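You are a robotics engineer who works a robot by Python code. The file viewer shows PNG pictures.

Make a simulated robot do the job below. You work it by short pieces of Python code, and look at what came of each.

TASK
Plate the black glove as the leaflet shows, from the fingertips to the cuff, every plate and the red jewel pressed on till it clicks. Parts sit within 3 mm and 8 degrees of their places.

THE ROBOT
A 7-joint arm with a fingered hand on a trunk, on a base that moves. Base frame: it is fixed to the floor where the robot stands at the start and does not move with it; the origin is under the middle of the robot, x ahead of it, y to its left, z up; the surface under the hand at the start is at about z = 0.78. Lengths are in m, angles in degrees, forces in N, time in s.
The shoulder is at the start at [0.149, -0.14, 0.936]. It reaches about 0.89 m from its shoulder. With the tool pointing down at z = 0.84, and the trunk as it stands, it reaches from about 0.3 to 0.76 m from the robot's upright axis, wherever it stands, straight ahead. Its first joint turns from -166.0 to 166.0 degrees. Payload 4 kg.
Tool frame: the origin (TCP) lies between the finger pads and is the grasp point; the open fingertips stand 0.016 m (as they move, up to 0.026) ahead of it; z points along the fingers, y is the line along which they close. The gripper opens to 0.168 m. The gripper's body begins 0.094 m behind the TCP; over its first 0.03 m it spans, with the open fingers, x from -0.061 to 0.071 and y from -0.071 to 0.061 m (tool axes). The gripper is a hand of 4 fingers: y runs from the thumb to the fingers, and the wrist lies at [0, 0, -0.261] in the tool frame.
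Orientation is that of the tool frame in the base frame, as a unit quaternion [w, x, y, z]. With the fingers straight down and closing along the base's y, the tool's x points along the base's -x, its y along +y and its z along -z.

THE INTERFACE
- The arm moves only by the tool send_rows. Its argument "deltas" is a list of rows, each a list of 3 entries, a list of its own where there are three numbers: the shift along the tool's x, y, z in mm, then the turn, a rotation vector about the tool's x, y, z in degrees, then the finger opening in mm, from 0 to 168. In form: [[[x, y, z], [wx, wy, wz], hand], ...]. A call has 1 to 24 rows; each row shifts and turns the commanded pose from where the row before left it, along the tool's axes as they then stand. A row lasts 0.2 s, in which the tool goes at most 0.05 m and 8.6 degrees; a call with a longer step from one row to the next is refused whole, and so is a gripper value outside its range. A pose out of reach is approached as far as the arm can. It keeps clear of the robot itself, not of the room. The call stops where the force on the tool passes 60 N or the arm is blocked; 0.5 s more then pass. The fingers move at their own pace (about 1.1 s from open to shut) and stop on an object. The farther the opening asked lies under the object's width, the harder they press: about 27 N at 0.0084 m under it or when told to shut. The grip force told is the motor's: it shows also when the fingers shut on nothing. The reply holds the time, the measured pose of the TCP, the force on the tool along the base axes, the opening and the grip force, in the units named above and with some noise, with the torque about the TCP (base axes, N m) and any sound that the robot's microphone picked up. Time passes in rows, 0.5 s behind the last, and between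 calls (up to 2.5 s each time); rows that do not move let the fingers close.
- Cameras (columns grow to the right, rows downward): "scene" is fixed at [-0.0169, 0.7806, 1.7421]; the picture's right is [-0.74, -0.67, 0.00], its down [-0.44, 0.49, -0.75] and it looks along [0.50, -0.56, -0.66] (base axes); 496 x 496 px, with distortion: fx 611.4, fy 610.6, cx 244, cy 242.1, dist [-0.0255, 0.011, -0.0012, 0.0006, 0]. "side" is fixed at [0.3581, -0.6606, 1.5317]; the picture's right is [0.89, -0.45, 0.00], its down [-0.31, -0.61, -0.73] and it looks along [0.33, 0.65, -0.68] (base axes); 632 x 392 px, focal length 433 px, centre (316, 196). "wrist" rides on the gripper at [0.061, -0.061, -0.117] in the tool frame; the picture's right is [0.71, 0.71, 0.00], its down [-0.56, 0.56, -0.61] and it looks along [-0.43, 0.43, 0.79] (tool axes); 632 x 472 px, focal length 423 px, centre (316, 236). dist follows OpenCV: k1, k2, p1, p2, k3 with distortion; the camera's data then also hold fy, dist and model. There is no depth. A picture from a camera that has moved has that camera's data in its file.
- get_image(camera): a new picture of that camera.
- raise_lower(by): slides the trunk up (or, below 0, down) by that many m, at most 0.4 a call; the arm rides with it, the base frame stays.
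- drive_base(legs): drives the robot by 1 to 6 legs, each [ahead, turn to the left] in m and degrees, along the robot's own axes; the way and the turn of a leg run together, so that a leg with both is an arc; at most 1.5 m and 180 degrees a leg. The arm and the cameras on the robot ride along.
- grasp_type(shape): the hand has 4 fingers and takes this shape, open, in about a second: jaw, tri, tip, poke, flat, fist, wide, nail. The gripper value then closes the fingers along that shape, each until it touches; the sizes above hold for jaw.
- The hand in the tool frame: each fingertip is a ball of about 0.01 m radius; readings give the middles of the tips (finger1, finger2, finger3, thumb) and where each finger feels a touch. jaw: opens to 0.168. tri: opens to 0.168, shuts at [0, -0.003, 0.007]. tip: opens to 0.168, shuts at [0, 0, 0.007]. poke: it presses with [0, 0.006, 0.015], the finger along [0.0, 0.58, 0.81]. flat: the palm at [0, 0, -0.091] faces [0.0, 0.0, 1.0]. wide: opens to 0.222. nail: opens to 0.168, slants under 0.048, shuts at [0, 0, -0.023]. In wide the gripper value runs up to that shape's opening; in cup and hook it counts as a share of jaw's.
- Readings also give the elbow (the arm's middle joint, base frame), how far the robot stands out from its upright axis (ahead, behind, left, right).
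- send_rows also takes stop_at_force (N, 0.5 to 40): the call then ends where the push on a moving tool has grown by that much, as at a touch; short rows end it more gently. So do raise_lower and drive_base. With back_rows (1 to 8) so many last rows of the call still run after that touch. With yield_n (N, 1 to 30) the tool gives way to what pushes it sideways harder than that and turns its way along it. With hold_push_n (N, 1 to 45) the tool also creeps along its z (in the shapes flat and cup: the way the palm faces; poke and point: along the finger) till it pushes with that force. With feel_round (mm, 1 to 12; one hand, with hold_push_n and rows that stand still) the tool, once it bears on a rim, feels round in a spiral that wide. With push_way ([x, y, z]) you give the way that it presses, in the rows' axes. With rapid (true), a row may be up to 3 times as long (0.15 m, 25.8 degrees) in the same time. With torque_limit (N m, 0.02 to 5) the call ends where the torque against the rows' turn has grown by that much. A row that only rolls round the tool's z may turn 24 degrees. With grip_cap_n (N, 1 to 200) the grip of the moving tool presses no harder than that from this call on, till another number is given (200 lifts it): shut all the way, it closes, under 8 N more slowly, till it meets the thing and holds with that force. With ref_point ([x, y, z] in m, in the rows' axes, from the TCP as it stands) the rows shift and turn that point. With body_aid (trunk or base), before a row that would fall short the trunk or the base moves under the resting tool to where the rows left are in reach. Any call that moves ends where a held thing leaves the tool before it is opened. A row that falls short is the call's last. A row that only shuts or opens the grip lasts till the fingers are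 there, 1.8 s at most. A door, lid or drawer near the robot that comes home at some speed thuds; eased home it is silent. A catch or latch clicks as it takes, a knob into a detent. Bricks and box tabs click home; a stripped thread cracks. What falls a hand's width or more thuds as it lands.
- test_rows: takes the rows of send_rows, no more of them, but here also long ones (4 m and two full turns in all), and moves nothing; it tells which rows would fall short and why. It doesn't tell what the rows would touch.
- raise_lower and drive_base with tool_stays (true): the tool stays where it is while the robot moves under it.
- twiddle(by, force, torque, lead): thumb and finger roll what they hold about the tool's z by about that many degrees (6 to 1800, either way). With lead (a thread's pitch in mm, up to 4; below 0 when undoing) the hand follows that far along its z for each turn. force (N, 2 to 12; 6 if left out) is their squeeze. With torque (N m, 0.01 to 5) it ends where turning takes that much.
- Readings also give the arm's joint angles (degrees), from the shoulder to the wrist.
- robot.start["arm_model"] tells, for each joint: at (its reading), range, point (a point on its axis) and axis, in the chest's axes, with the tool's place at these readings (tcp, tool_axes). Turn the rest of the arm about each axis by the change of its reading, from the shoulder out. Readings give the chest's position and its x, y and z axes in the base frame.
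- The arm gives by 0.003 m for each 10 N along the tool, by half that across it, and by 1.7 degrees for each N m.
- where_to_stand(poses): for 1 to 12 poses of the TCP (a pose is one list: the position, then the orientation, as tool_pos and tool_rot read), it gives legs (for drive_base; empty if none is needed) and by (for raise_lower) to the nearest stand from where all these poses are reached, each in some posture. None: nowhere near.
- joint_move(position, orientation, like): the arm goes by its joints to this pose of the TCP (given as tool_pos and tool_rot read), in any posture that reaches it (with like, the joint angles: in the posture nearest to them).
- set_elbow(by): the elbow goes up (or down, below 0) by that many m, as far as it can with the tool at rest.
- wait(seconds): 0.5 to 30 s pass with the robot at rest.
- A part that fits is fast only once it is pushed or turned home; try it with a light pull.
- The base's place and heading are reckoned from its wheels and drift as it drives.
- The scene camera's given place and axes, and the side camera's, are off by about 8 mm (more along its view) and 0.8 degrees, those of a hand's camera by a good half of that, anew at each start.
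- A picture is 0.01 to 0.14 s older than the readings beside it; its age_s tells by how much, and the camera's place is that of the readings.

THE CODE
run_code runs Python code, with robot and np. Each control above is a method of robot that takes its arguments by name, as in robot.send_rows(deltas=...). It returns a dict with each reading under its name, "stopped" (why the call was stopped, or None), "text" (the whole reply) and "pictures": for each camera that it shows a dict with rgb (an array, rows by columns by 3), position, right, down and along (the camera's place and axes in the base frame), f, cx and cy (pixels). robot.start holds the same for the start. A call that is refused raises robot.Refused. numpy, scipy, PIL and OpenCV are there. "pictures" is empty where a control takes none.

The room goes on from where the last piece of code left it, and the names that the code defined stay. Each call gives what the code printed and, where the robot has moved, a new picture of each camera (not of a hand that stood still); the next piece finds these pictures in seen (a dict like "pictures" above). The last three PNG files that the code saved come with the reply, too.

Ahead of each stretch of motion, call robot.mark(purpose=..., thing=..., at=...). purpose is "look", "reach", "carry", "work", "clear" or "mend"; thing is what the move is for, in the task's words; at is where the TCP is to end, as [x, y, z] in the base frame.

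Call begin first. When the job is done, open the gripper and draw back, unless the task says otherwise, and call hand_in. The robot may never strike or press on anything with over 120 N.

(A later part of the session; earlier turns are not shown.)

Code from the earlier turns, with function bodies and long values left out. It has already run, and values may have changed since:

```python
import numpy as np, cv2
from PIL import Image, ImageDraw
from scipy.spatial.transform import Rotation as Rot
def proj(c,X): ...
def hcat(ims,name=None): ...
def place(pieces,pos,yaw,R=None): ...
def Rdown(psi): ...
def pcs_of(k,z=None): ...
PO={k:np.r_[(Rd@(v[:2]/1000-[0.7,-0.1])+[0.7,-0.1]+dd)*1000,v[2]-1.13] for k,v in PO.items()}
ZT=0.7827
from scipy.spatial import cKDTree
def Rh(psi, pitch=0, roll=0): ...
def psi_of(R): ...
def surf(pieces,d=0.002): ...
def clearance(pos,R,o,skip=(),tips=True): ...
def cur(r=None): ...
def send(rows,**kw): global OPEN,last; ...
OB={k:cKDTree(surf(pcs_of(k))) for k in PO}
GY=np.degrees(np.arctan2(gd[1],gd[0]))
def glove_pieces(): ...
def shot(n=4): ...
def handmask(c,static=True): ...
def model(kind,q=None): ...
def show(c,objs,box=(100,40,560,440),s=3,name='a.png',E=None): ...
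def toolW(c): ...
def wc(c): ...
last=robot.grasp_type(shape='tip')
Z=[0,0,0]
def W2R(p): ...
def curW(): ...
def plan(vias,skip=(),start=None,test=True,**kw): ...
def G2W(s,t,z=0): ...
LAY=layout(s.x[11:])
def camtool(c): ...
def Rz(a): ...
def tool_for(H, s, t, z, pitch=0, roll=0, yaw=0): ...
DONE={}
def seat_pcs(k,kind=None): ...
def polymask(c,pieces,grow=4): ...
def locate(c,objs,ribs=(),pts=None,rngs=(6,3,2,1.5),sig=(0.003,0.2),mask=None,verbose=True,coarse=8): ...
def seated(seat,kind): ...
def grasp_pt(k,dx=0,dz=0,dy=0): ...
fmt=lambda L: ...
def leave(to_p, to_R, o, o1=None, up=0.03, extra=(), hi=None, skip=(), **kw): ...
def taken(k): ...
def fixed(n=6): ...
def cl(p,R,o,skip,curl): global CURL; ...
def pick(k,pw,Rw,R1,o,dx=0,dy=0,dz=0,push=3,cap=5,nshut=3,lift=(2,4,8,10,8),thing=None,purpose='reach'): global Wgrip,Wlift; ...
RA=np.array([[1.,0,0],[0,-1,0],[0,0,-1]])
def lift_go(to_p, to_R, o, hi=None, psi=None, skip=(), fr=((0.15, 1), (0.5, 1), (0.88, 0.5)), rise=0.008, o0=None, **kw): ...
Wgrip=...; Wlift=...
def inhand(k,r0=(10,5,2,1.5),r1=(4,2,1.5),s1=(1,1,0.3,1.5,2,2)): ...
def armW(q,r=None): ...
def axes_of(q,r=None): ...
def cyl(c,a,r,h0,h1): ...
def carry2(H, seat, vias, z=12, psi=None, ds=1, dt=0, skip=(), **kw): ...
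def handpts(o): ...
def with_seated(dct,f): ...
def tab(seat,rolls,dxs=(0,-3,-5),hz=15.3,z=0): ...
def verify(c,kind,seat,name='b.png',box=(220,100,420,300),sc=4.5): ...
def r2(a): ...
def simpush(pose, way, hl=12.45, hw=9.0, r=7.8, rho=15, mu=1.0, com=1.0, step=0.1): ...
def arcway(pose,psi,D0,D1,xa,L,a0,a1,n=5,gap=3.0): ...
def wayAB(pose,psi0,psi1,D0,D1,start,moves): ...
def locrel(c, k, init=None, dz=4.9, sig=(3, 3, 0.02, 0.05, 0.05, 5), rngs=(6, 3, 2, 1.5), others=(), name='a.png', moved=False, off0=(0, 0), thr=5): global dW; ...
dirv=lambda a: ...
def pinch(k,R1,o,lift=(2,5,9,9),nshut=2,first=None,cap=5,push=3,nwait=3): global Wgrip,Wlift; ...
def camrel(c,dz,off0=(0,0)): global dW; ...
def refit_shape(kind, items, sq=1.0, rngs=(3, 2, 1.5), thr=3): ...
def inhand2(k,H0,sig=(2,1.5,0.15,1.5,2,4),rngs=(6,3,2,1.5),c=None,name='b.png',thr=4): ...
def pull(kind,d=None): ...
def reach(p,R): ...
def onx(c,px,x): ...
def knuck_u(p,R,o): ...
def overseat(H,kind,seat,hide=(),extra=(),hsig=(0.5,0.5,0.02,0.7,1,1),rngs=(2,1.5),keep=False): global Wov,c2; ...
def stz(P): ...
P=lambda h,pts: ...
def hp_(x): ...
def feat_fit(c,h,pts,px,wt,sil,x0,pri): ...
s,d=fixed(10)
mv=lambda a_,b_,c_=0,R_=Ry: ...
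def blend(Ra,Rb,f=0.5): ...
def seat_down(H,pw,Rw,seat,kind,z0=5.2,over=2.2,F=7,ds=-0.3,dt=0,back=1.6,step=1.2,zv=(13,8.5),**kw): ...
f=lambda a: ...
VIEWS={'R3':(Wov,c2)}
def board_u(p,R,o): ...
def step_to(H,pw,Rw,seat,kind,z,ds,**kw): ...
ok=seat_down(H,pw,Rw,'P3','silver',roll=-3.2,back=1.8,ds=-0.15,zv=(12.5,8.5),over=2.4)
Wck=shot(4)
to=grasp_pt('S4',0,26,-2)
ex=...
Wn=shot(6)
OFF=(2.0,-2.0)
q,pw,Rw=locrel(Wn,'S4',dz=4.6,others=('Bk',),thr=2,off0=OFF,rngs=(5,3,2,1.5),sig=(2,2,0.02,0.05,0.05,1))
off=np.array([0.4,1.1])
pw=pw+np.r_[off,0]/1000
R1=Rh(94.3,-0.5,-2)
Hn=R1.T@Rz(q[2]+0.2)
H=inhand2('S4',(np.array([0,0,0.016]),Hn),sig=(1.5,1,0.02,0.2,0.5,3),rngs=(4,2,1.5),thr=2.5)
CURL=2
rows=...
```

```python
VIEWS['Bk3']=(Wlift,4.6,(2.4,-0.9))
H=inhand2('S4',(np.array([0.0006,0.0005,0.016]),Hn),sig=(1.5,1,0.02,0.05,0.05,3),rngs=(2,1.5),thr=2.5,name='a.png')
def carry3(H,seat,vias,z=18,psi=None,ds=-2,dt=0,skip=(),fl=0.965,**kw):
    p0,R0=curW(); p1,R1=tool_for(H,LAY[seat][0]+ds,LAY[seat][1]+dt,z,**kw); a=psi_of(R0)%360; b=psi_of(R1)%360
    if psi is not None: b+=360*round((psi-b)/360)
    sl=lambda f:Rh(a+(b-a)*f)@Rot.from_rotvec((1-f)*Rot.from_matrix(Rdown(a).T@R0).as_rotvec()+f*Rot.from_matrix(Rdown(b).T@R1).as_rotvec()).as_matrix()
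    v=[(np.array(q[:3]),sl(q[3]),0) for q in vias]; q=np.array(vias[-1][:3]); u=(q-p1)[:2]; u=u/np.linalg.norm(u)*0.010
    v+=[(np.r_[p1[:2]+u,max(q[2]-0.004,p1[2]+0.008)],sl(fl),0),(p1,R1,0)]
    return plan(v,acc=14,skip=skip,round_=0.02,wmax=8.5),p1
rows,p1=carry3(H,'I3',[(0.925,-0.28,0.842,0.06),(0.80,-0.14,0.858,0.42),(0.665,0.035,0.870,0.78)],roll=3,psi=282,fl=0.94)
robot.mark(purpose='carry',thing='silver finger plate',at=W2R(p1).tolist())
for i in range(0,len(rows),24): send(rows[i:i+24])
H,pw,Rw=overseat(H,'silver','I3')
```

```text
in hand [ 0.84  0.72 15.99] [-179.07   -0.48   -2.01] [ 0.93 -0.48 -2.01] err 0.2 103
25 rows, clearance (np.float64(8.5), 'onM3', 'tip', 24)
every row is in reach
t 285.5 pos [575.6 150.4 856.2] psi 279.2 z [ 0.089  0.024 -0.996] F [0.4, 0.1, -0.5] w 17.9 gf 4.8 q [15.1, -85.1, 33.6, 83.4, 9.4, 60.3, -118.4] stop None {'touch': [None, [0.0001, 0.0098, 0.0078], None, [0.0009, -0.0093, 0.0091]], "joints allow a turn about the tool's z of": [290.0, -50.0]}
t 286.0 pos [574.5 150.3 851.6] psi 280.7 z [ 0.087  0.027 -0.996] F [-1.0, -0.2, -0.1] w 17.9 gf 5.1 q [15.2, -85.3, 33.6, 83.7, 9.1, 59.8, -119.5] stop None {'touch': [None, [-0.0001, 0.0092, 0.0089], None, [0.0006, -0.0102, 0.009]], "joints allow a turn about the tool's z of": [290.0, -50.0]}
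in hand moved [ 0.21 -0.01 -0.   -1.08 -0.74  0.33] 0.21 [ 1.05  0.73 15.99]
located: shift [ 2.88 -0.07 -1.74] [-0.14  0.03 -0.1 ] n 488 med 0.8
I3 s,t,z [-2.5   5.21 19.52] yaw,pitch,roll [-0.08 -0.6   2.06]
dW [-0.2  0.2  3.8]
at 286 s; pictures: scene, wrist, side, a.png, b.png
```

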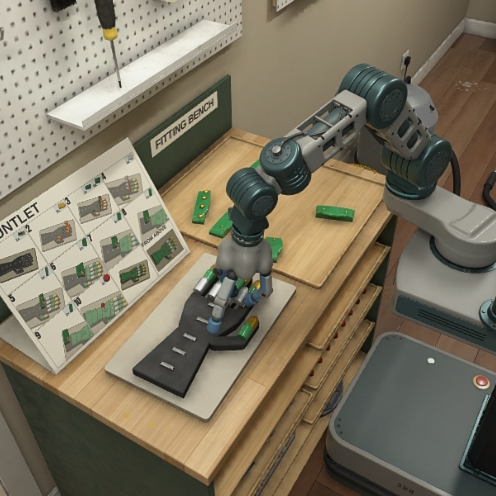

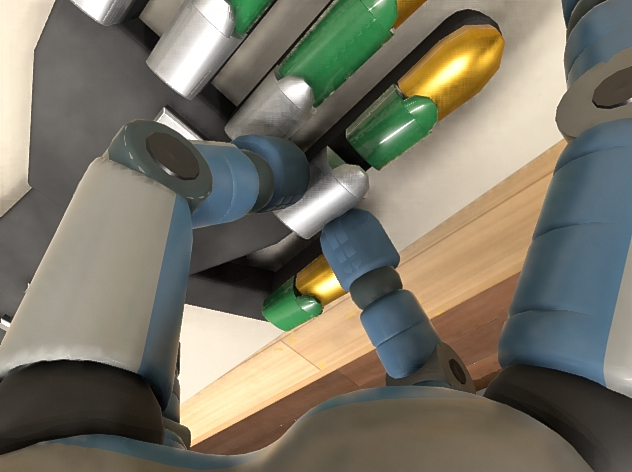

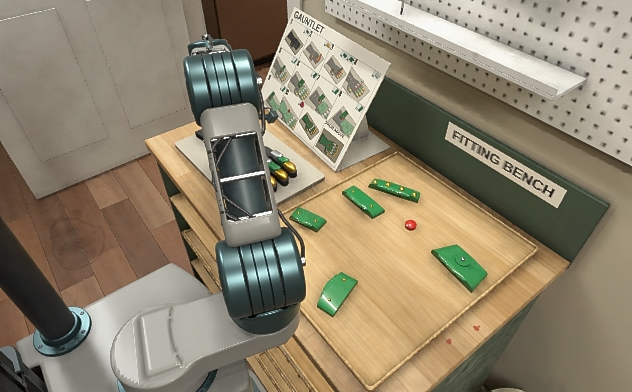

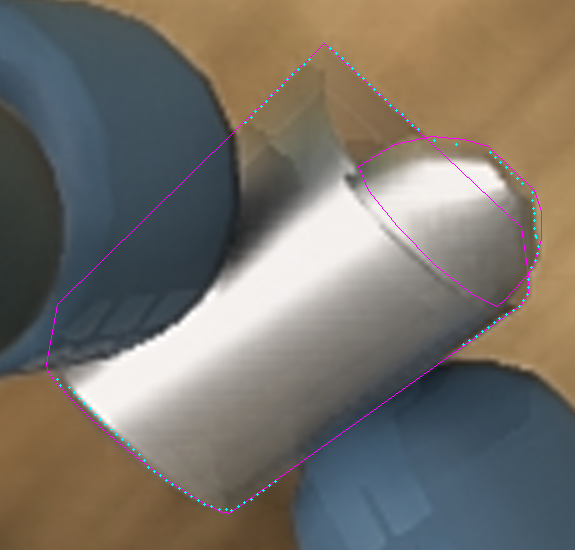

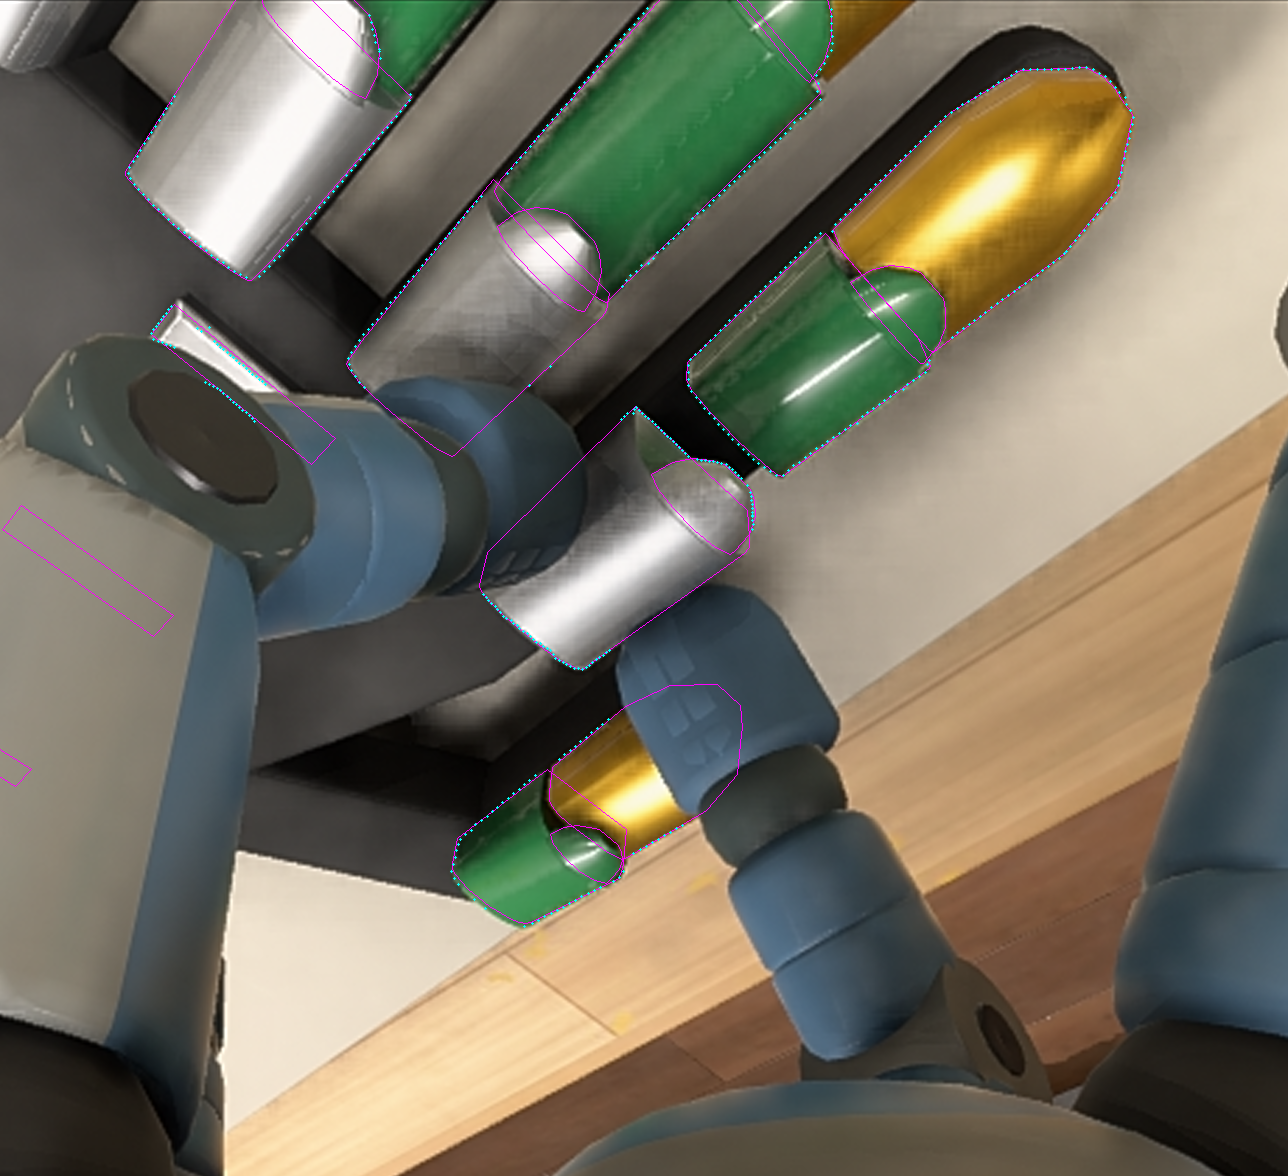

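```python
step_to(H,pw,Rw,'I3','silver',13.3,-2.1,roll=2.6)
H,pw,Rw=overseat(H,'silver','I3',keep=True)
```

```text
3 rows, clearance (np.float64(4.7), 'onM3', 'tip', 2)
t 287.0 pos [567.5 149.6 846. ] psi 280.5 z [ 0.087  0.042 -0.995] F [-0.6, 0.6, 0.6] w 17.9 gf 5.1 q [16.2, -86.7, 33.6, 85.3, 8.5, 57.5, -118.3] stop None {'touch': [None, [-0.0001, 0.0099, 0.009], None, [0.0007, -0.0102, 0.0089]], "joints allow a turn about the tool's z of": [290.0, -50.0]}
in hand moved [ 0.    0.05 -0.   -0.04 -0.05  0.22] 0.17 [ 1.05  0.69 15.99]
located: shift [ 2.    0.4  -0.41] [ 0.04 -0.11 -0.01] n 466 med 0.83
I3 s,t,z [-2.51  0.68 13.02] yaw,pitch,roll [-0.12  0.2   2.41]
dW [-2.7  0.6  4.7]
at 287 s; pictures: scene, wrist, side, b.png
```

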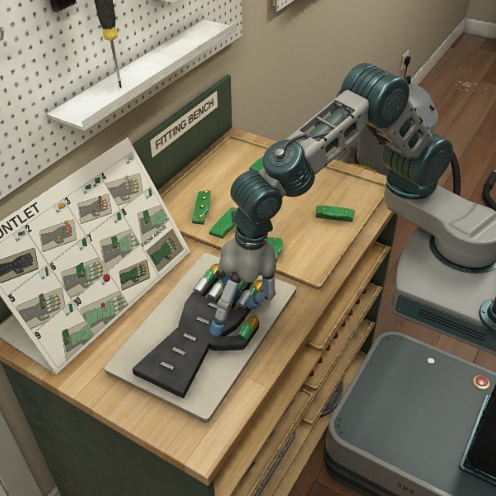

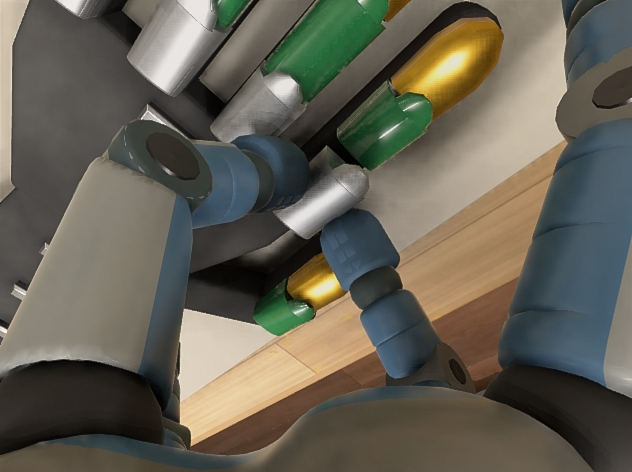

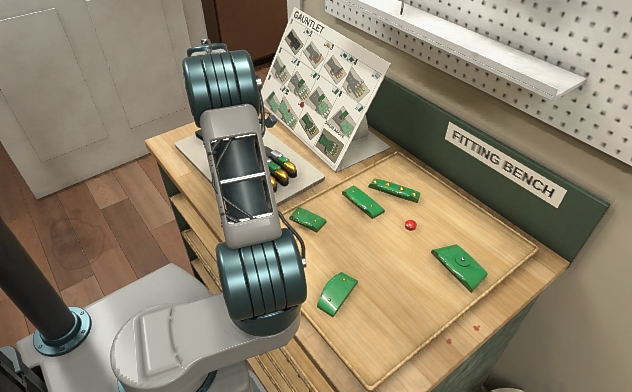

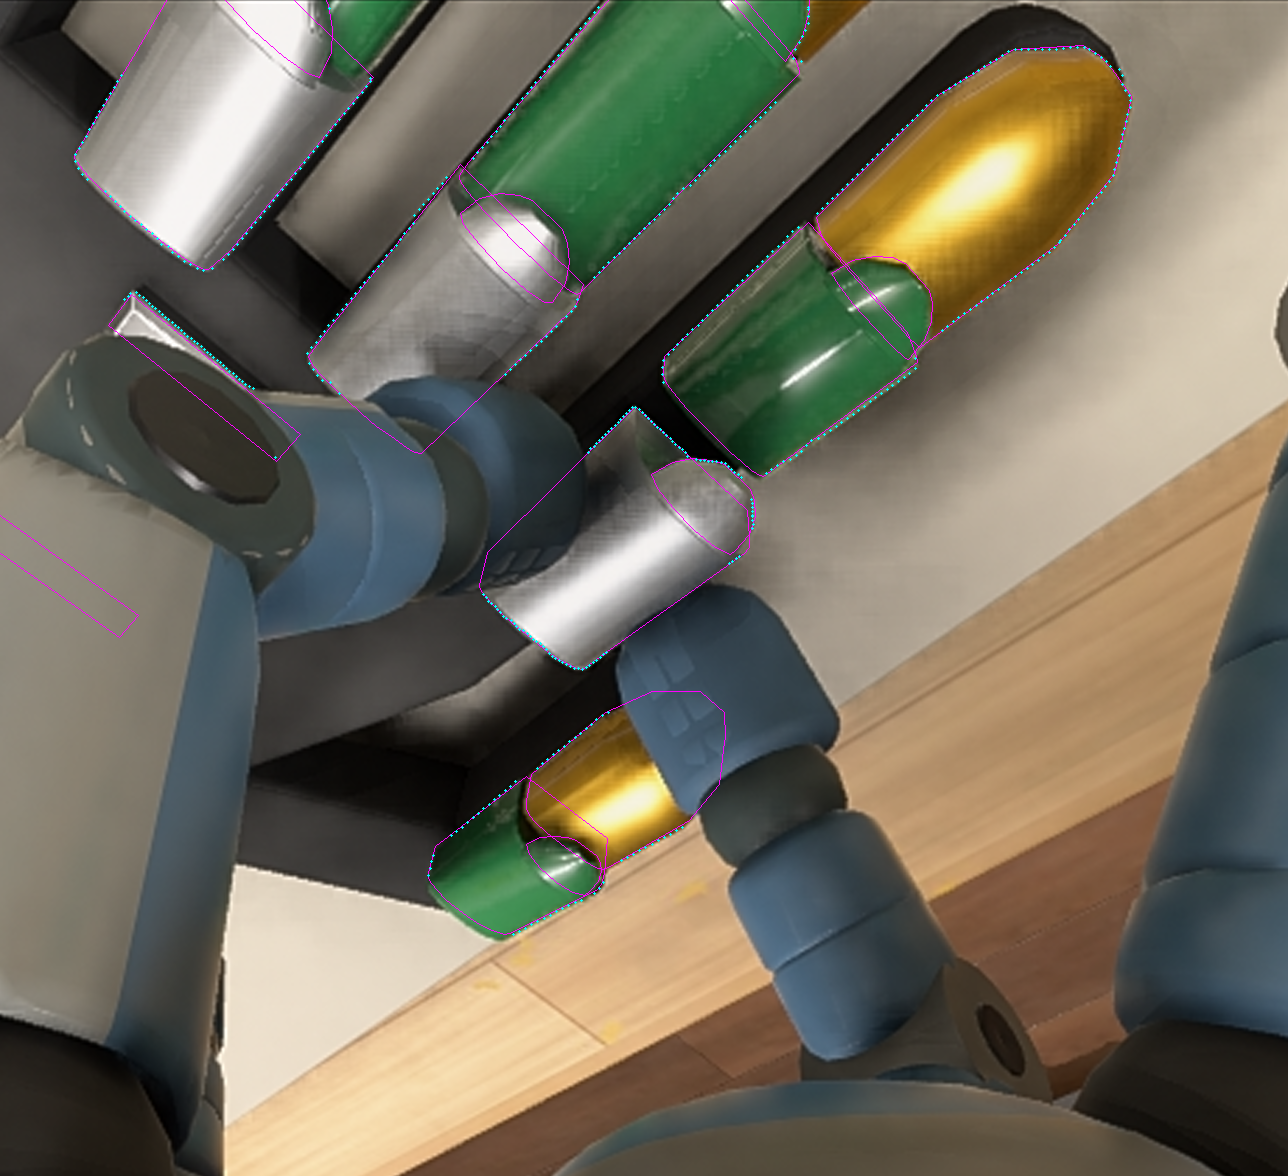

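```python
ok=seat_down(H,pw,Rw,'I3','silver',roll=2.6,back=2.0,ds=-0.2,dt=0.2,zv=(9,),over=2.4); print(ok)
if ok: pull('silver')
Wck=shot(4); verify(Wck,'silver','I3')
```

```text
t 289.4 pos [568. 147. 833.] psi 280.5 z [ 0.096  0.037 -0.995] F [2.2, 0.6, 5.0] w 17.9 gf 5.4 q [16.5, -87.3, 34.5, 86.6, 8.8, 55.5, -118.1] stop None {'touch': [None, [-0.0003, 0.0094, 0.0078], None, [0.0009, -0.0126, 0.0091]], "joints allow a turn about the tool's z of": [290.0, -50.0], 'heard': 'snap'}
True
t 290.5 pos [569.3 146.7 836.5] psi 280.5 z [ 0.092  0.035 -0.995] F [1.3, 1.5, 0.0] w 17.1 gf 5.2 q [16.3, -87.1, 34.2, 86.5, 8.9, 56.0, -118.3] stop None {'mean force': [1.36, 2.0, -0.54], 'touch': [None, [0.0, 0.0092, 0.009], None, [0.0004, -0.0095, 0.0104]], "joints allow a turn about the tool's z of": [290.0, -50.0]}
located: shift [ 1.46  0.36 -0.71] [ 0.01  0.01 -0.16] n 453 med 0.71
I3 s,t,z [-0.36  0.06 -0.  ] yaw,pitch,roll [-0.23 -0.   -0.  ]
err 0.18 87
at 291 s; pictures: scene, wrist, side, b.png
```

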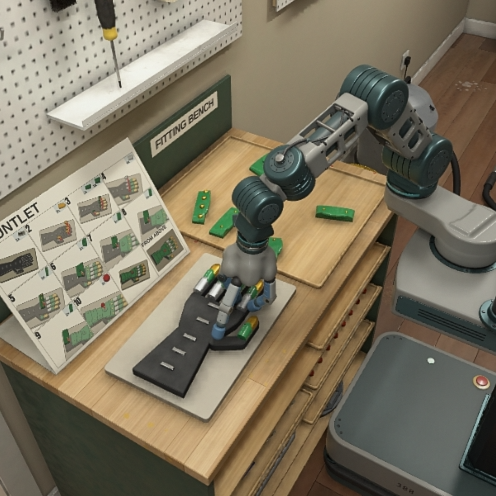

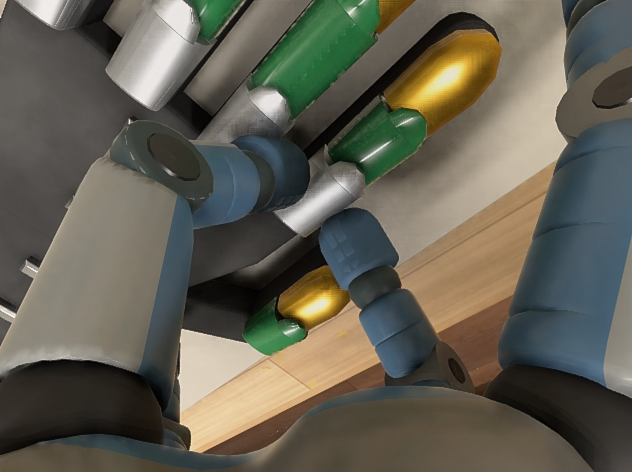

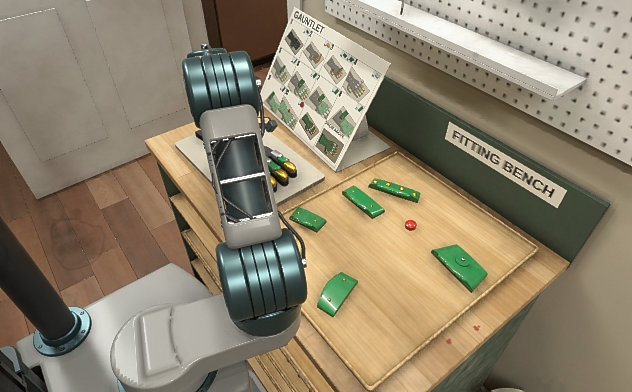

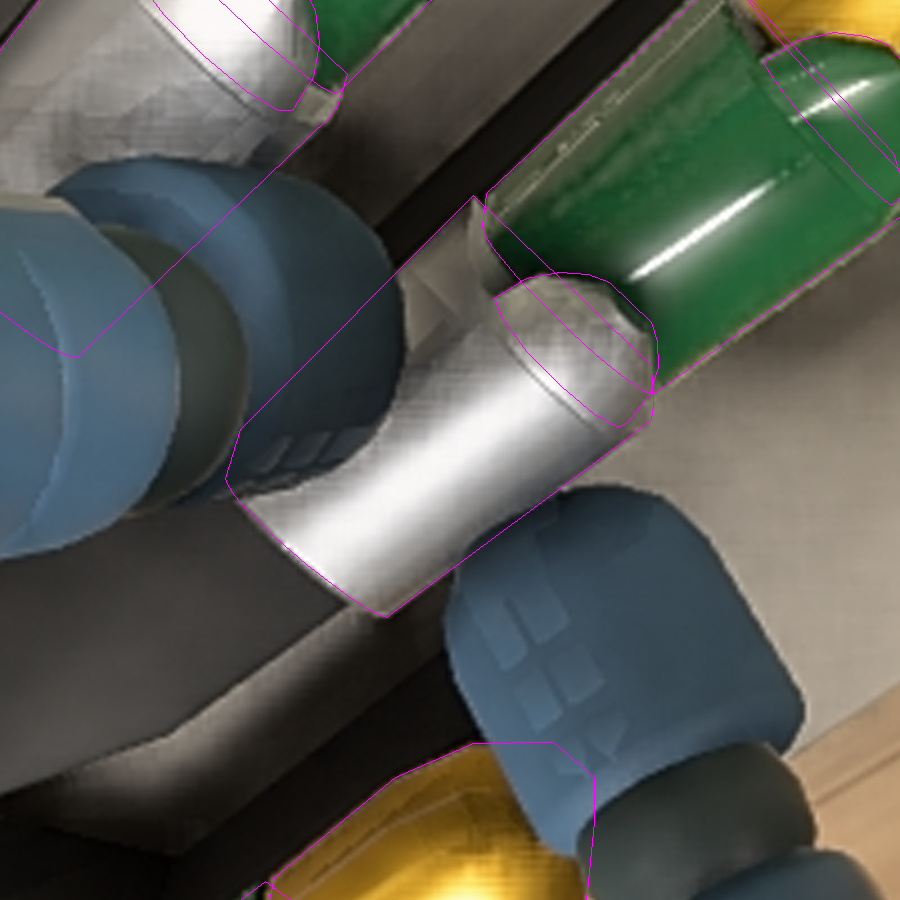

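```python
seated('I3','silver')
def locparts(c,hide=(),held=None,sig=(0.003,0.2),rngs=(6,3,2,1.5),mask=None):
    cc=wc(c); m=handmask(c) if mask is None else mask
    if held is not None: m=m|polymask(camtool(c),held,5)
    return locate(cc,[seat_pcs(k) for k in DONE if k not in hide],coarse=0,rngs=rngs,sig=sig,mask=m)
ims=[]
for nm,c,hide,Hh in(('R3',VIEWS['R3'][0],('R3','P3','I3'),np.array([-0.0018,0,0.016])),('R3b',VIEWS['R3b'],('P3','I3'),None),('P3',VIEWS['P3'],('P3','I3'),None),('I3',Wck,(),None)):
    cc=locparts(c,hide,held=place(model('silver'),Hh,0,RA) if Hh is not None else None); print(nm,((cur(c['r'])[0]-toolW(cc)[0])*1000).round(1))
    # rectify onto the plane of the ribs' tops
    ss=np.arange(20,-110,-0.125); tt=np.arange(22,-22,-0.125); S_,T_=np.meshgrid(ss,tt,indexing='ij'); uv=proj(cc,G2W(S_.ravel(),T_.ravel(),np.full(S_.size,4.4))).astype(np.float32).reshape(*S_.shape,2)
    im=Image.fromarray(cv2.remap(np.asarray(cc['rgb']).astype(np.uint8),uv[...,0],uv[...,1],cv2.INTER_CUBIC)); dr=ImageDraw.Draw(im)
    for k in('K','B','C1'):
        y=(20-LAY[k][0])*8; dr.line([(0,y),(40,y)],fill=(255,0,0)); dr.line([(312,y),(352,y)],fill=(255,0,0)); dr.line([(176,y-45),(176,y-30)],fill=(255,0,0)); dr.rectangle([176-100,y-12,176+100,y+12],outline=(255,0,255))
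    ims.append(im)
hcat(ims,'a.png')
```

```text
located: shift [ 2.33  0.17 -0.64] [-0.3   0.16 -0.08] n 593 med 0.79
R3 [-1.4  2.2  7.2]
located: shift [ 2.27 -0.86 -0.48] [-0.11  0.19 -0.09] n 626 med 0.8
R3b [-0.4  0.3  5.9]
located: shift [ 1.28 -0.19  0.7 ] [0.01 0.18 0.03] n 217 med 0.6
P3 [-1.  -0.9  4.6]
located: shift [ 1.44  0.32 -0.77] [ 0.03 -0.05 -0.15] n 490 med 0.69
I3 [-0.8  1.2  5.9]
at 291 s; pictures: a.png
```

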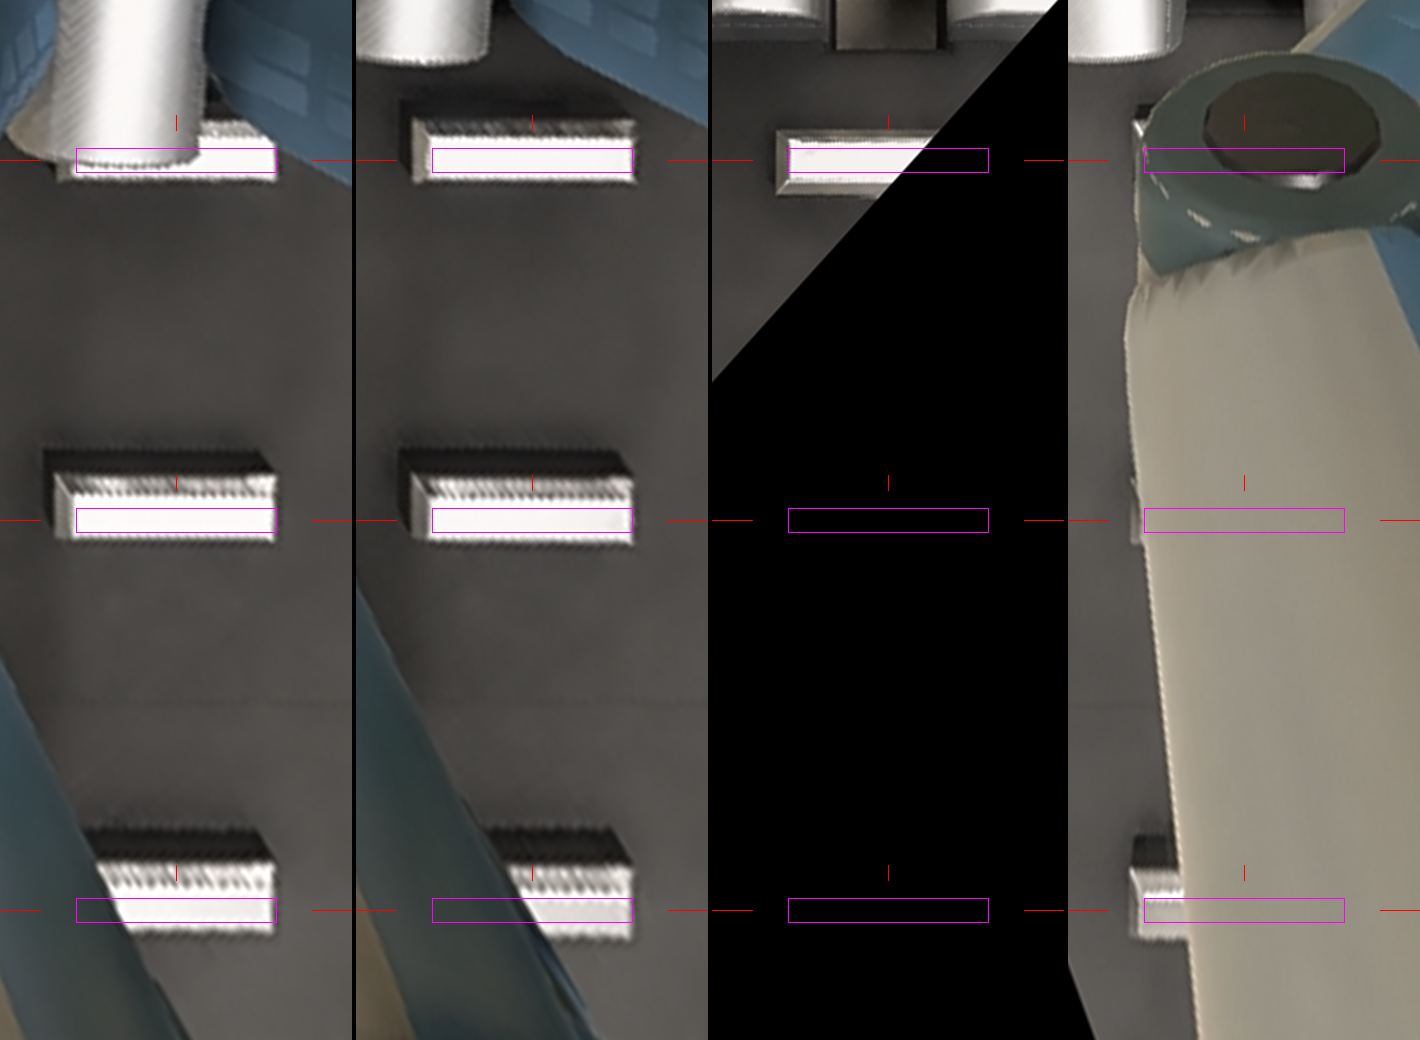

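```python
def knuckle(ty,tz,by=45,bz=-99,L1=57.5,L2=60.4):
    d=np.array([ty-by,tz-bz]); D=np.linalg.norm(d); D=min(D,L1+L2-0.01); a=(L1**2-L2**2+D**2)/(2*D); h=np.sqrt(max(L1**2-a*a,0)); u=d/np.linalg.norm(d); return np.array([by,bz])+a*u+h*np.array([u[1],-u[0]])
print([knuckle(o/2+10,6.6).round(1).tolist() for o in(0,17,29,38,80,125)])
IDLE={0:(124,-13),1:(113,-4),2:(102.5,2.5)}
def handpts(o):
    L=[]; ty=o/2+10; k=knuckle(ty,6.4); u=(k-[ty,6.4]); u=u/np.linalg.norm(u)
    for s_ in(1,-1):
        for d_,r_ in((0,9.7),(6,10.6),(13,11)): L.append((0,s_*(ty+u[0]*d_),6.0+u[1]*d_,r_,0))
        for f_ in(0.45,0.7,1): L.append((0,s_*(ty+(k[0]-ty)*f_),6.4+(k[1]-6.4)*f_,12+2*(f_==1),1))
        for f_ in(0.33,0.66,1): L.append((0,s_*(k[0]+(45-k[0])*f_),k[1]+(-100-k[1])*f_,16,1))
        for cu in range(CURL+1):
            ix,iz=IDLE[cu]
            if cu<CURL and CURL==2 and ONLYCURL: continue
            for f_ in np.linspace(0,1,9): L.append((s_*(ix+(50-ix)*f_),0,iz+(-102-iz)*f_,9.8+6*f_,2))
    L+=[(0,0,-135,62,3),(0,0,-150,55,3),(0,0,-170,42,3),(0,0,-200,42,3),(0,0,-230,38,3),(0,0,-261,38,3),(61,-61,-117,24,4),(70,-70,-135,24,4)]
    return np.array(L,float)
ONLYCURL=False
def bytag(p,R,o,curl,skip=(),n=4):
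    global CURL
    CURL=curl; hp=handpts(o); Pw=p+hp[:,:3]/1000@R.T; out=[]
    for nm,T in OB.items():
        if nm in skip: continue
        d=T.query(Pw)[0]*1000-hp[:,3]; i=d.argmin(); out.append((round(float(d[i]),1),nm,['tip','fing','idle','body','cam'][int(hp[i,4])]+('+' if hp[i,0]+hp[i,1]>0 else '-')))
    d=(Pw[:,2]-ZT)*1000-hp[:,3]; d[hp[:,4]==0]=99; i=d.argmin(); out.append((round(float(d[i]),1),'tray','idle'+('+' if hp[i,0]>0 else '-')))
    return sorted(out)[:n]
gp=np.concatenate(glove_pieces()[:-1]); print('glove s',stz(gp)[:,0].min(),'board',stz(glove_pieces()[-1]).min(0),stz(glove_pieces()[-1]).max(0))
def studs(k_,pos,R):
    # studs of the knuckle plate, boss and pin of the back plate, as point clouds
    P_=[]; th=np.linspace(0,6.3,20)
    if k_=='Kn':
        for t_,z_ in((17.6,24.5),(-17.6,24.5),(52.7,19),(-52.7,19)): P_+=[(r_*np.cos(a),t_+r_*np.sin(a),z_-dz_) for r_,dz_ in((0,0),(4,1.5),(6.5,6)) for a in th]
    if k_=='Bk': P_+=[(r_*np.cos(a),r_*np.sin(a),z_) for r_,z_ in((3,25.5),(4,24),(8,21),(12,21),(16,21)) for a in th]
    return pos+np.array(P_).reshape(-1,3)/1000@R.T
_seated=seated
def seated(seat,kind):
    DONE[seat]=kind; OB['on'+seat]=cKDTree(np.r_[surf(seat_pcs(seat)),studs(kind,G2W(*LAY[seat]),Rz(GY))])
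for k in('Kn','Bk'): OB[k]=cKDTree(np.r_[surf(pcs_of(k)),studs(k,np.r_[PO[k][:2]/1000,ZT],Rz(PO[k][2]))])
for pit in(0,1,2):
    R=Rh(PO['Kn'][2],pit); print('pick',pit,[bytag(grasp_pt('Kn',0,0),R,o_,cu,('Kn',),2) for o_,cu in((136,0),(123,1),(123,2))])
ONLYCURL=True
for pit in(0,1,2):
    Hh=(np.array([0,0,0.0157]),Rh(0,pit).T@Rz(0)); print('seat',pit,bytag(*tool_for(Hh,*LAY['K'],0),122,2,n=6))
ONLYCURL=False
```

```text
[[46.5, -41.5], [54.1, -42.2], [58.7, -43.2], [61.9, -44.0], [73.5, -49.0], [79.9, -53.3]]
glove s -208.9 board [-234.6 -130.7  -35.3] [136.4 103.6 -22.3]
pick 0 [[(14.7, 'rimb', 'idle-'), (17.5, 'cC', 'idle+')], [(8.3, 'cC', 'idle+'), (9.9, 'tray', 'idle+')], [(1.2, 'cC', 'idle+'), (3.4, 'tray', 'idle+')]]
pick 1 [[(12.7, 'rimb', 'idle-'), (16.7, 'tray', 'idle-')], [(7.9, 'tray', 'idle-'), (9.3, 'cC', 'idle+')], [(1.6, 'tray', 'idle-'), (2.0, 'cC', 'idle+')]]
pick 2 [[(10.6, 'rimb', 'idle-'), (14.6, 'tray', 'idle-')], [(6.0, 'tray', 'idle-'), (9.6, 'rimb', 'idle-')], [(-0.2, 'tray', 'idle-'), (2.9, 'cC', 'idle+')]]
seat 0 [(-1.4, 'onM1', 'idle+'), (-1.4, 'onR1', 'idle+'), (-0.3, 'onT1', 'tip+'), (1.6, 'ribs', 'idle-'), (3.1, 'glove', 'tip+'), (7.6, 'onM2', 'idle+')]
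seat 1 [(-0.5, 'onM1', 'idle+'), (-0.5, 'onR1', 'idle+'), (-0.4, 'onT1', 'tip+'), (0.4, 'ribs', 'idle-'), (2.3, 'glove', 'idle-'), (8.4, 'onM2', 'idle+')]
seat 2 [(-0.8, 'ribs', 'idle-'), (-0.4, 'onT1', 'tip+'), (0.5, 'glove', 'idle-'), (0.5, 'onM1', 'idle+'), (0.5, 'onR1', 'idle+'), (8.7, 'onM2', 'idle+')]
at 291 s; pictures: none, as the robot has not moved
```

```python
CURL=0; R1=Rh(PO['Kn'][2]+360,0.7,0); to=grasp_pt('Kn',0,18); p0,R0=curW()
sl=lambda f:blend(R0,R1,f)
v=[(p0+[0,0,0.024],R0,22),(np.array([0.62,0.115,0.868]),sl(0.15),45),(np.array([0.76,0.02,0.858]),sl(0.6),110),(np.array([0.87,-0.048,0.836]),sl(0.97),138),(to,R1,138)]
rows=[[Z,Z,22]]+plan(v,start=(p0,R0,22),skip=('onI3','glove','ribs','onM3'),round_=0.015)
robot.mark(purpose='reach',thing='green knuckle plate',at=W2R(to).tolist())
send(rows); print(last['fingertips'])
Wn=shot(6); OFF=(1.5,-1.5)
m=handmask(Wn); Image.fromarray((np.asarray(Wn['rgb'])*(1-0.6*m[...,None])).astype(np.uint8)).save('b.png')
q,pw,Rw=locrel(Wn,'Kn',dz=4.8,others=('cC',),thr=4,off0=OFF,rngs=(8,4,2,1.5),sig=(3,3,0.02,0.05,0.05,1),name=None)
cc=camrel(Wn,4.8,OFF); show(cc,[place(model('Kn'),np.r_[q[:2]/1000,ZT],q[2]),pcs_of('cC')],(0,0,632,472),2.2,'a.png')
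```

```text
13 rows, clearance (np.float64(-7.8), 'leaflet', 'idle', 8)
every row is in reach
t 294.8 pos [805.5  -0.3 866.8] psi 238.4 z [ 0.06   0.073 -0.996] F [-6.1, 0.4, 2.3] w 128.4 gf 0.0 q [30.2, -62.5, 37.2, 74.8, -1.7, 62.5, -104.8] stop stopped in row 13: the force on the tool passed its limit at 71 N (the readings are from after the stop); the commanded pose is now the measured one {'touch': [None, None, [-0.1328, -0.0056, -0.0085], None], "joints allow a turn about the tool's z of": [280.0, -70.0], 'stops so far': '1, the hardest at 71 N', 'stopped in row 13': 'the force on the tool passed its limit at 71 N (the readings are from after the stop); the commanded pose is now the measured one'}
[[0.1234, -0.0001, -0.0118], [-0.0007, 0.0742, 0.0058], [-0.1223, -0.0006, -0.0103], [0.0005, -0.0744, 0.0061]]
Kn [ 888.7  -59.2 -144.3] diff [-1.9  0.8 -0.1] err 0.12 157
cC [ 797.   -55.9 -169.3] diff [-1.6  0.8  0.2] err 0.42 198
tool [805.8  -1.6 862.4] 238.3 [ 0.064  0.075 -0.995]
at 295 s; hardest force stop 71 N; pictures: scene, wrist, side, b.png, a.png
```

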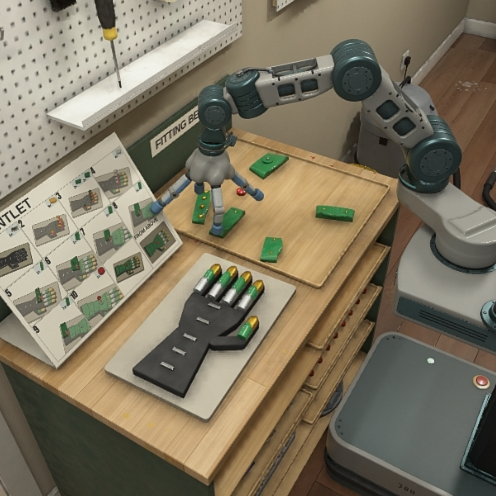

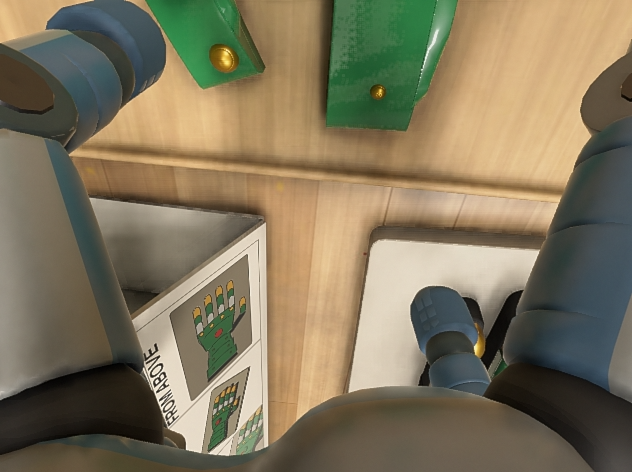

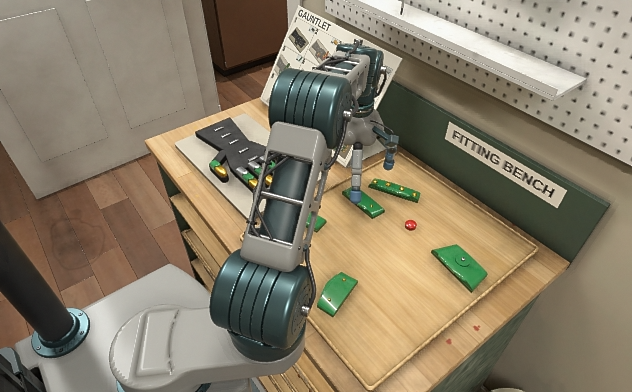

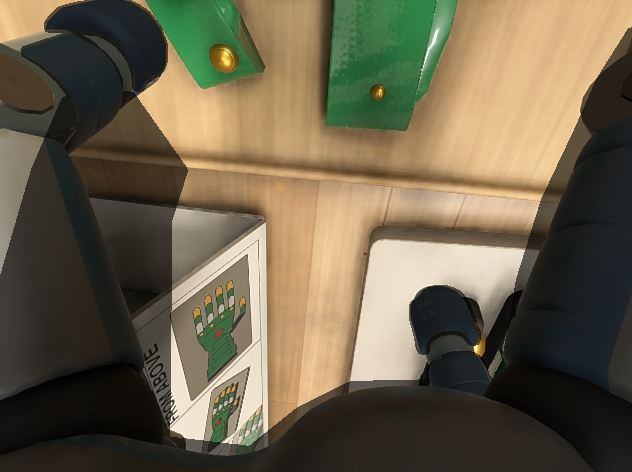

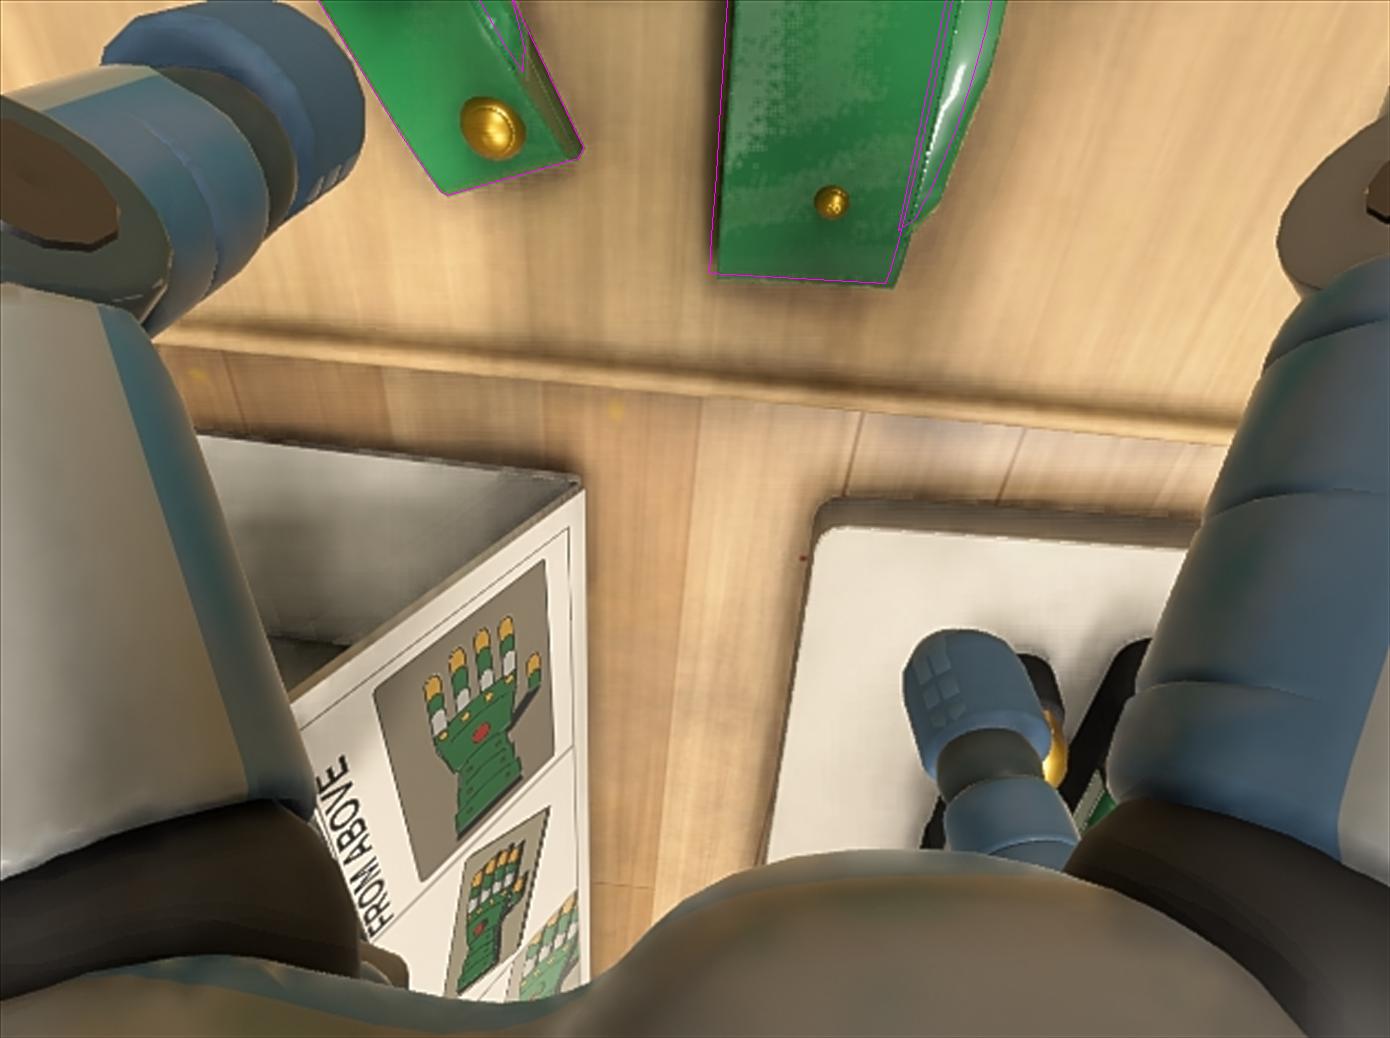

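```python
s0,d0=s,d; s,d=fixed(8)
hcat([Image.fromarray(np.asarray(c['rgb']).astype(np.uint8)).crop((0,110,230,390)).resize((805,980),Image.LANCZOS) for c in(s0,s)],'a.png')
hcat([Image.fromarray(np.asarray(c['rgb']).astype(np.uint8)).crop((240,0,440,200)).resize((800,800),Image.LANCZOS) for c in(d0,d)],'b.png')
lf=OB['leaflet'].data; print(lf.min(0),lf.max(0),len(lf)); print(last['text'])
```

```text
[0.7543 0.0754 0.777 ] [0.9492 0.5075 1.0413] 35775
time_s: 294.8
tool_pos: [0.8055, -0.0003, 0.8668]
tool_rot: [0.044, -0.487, 0.872, 0.017]
contact_force: [-6.1, 0.4, 2.3]
ft_torque: [0.25, -0.35, 0.76]
grip_width: 0.1284
gripper_force: 0.0
shape: tip
fingertips: [[0.1234, -0.0001, -0.0118], [-0.0007, 0.0742, 0.0058], [-0.1223, -0.0006, -0.0103], [0.0005, -0.0744, 0.0061]]
touch: [-, -, [-0.1328, -0.0056, -0.0085], -]
joint angles: [30.2, -62.5, 37.2, 74.8, -1.7, 62.5, -104.8]
elbow: [0.5829, -0.2063, 1.2017]
joints allow a turn about the tool's z of: [280.0, -70.0]
trunk travel left (down, up): [-0.498, 0.092]
robot x, y, heading: [0.2308, -0.2817, 9.6]
stands out: [0.71, 0.263, 0.291, 0.267]
chest position: [0.2294, -0.2834, 1.0127]
chest axes: [[0.9863, 0.165, 0.0007], [-0.165, 0.9863, -0.0003], [-0.0007, 0.0001, 1.0]]
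stops so far: 1, the hardest at 71 N
stopped in row 13: the force on the tool passed its limit at 71 N (the readings are from after the stop); the commanded pose is now the measured one
at 295 s; pictures: a.png, b.png
```

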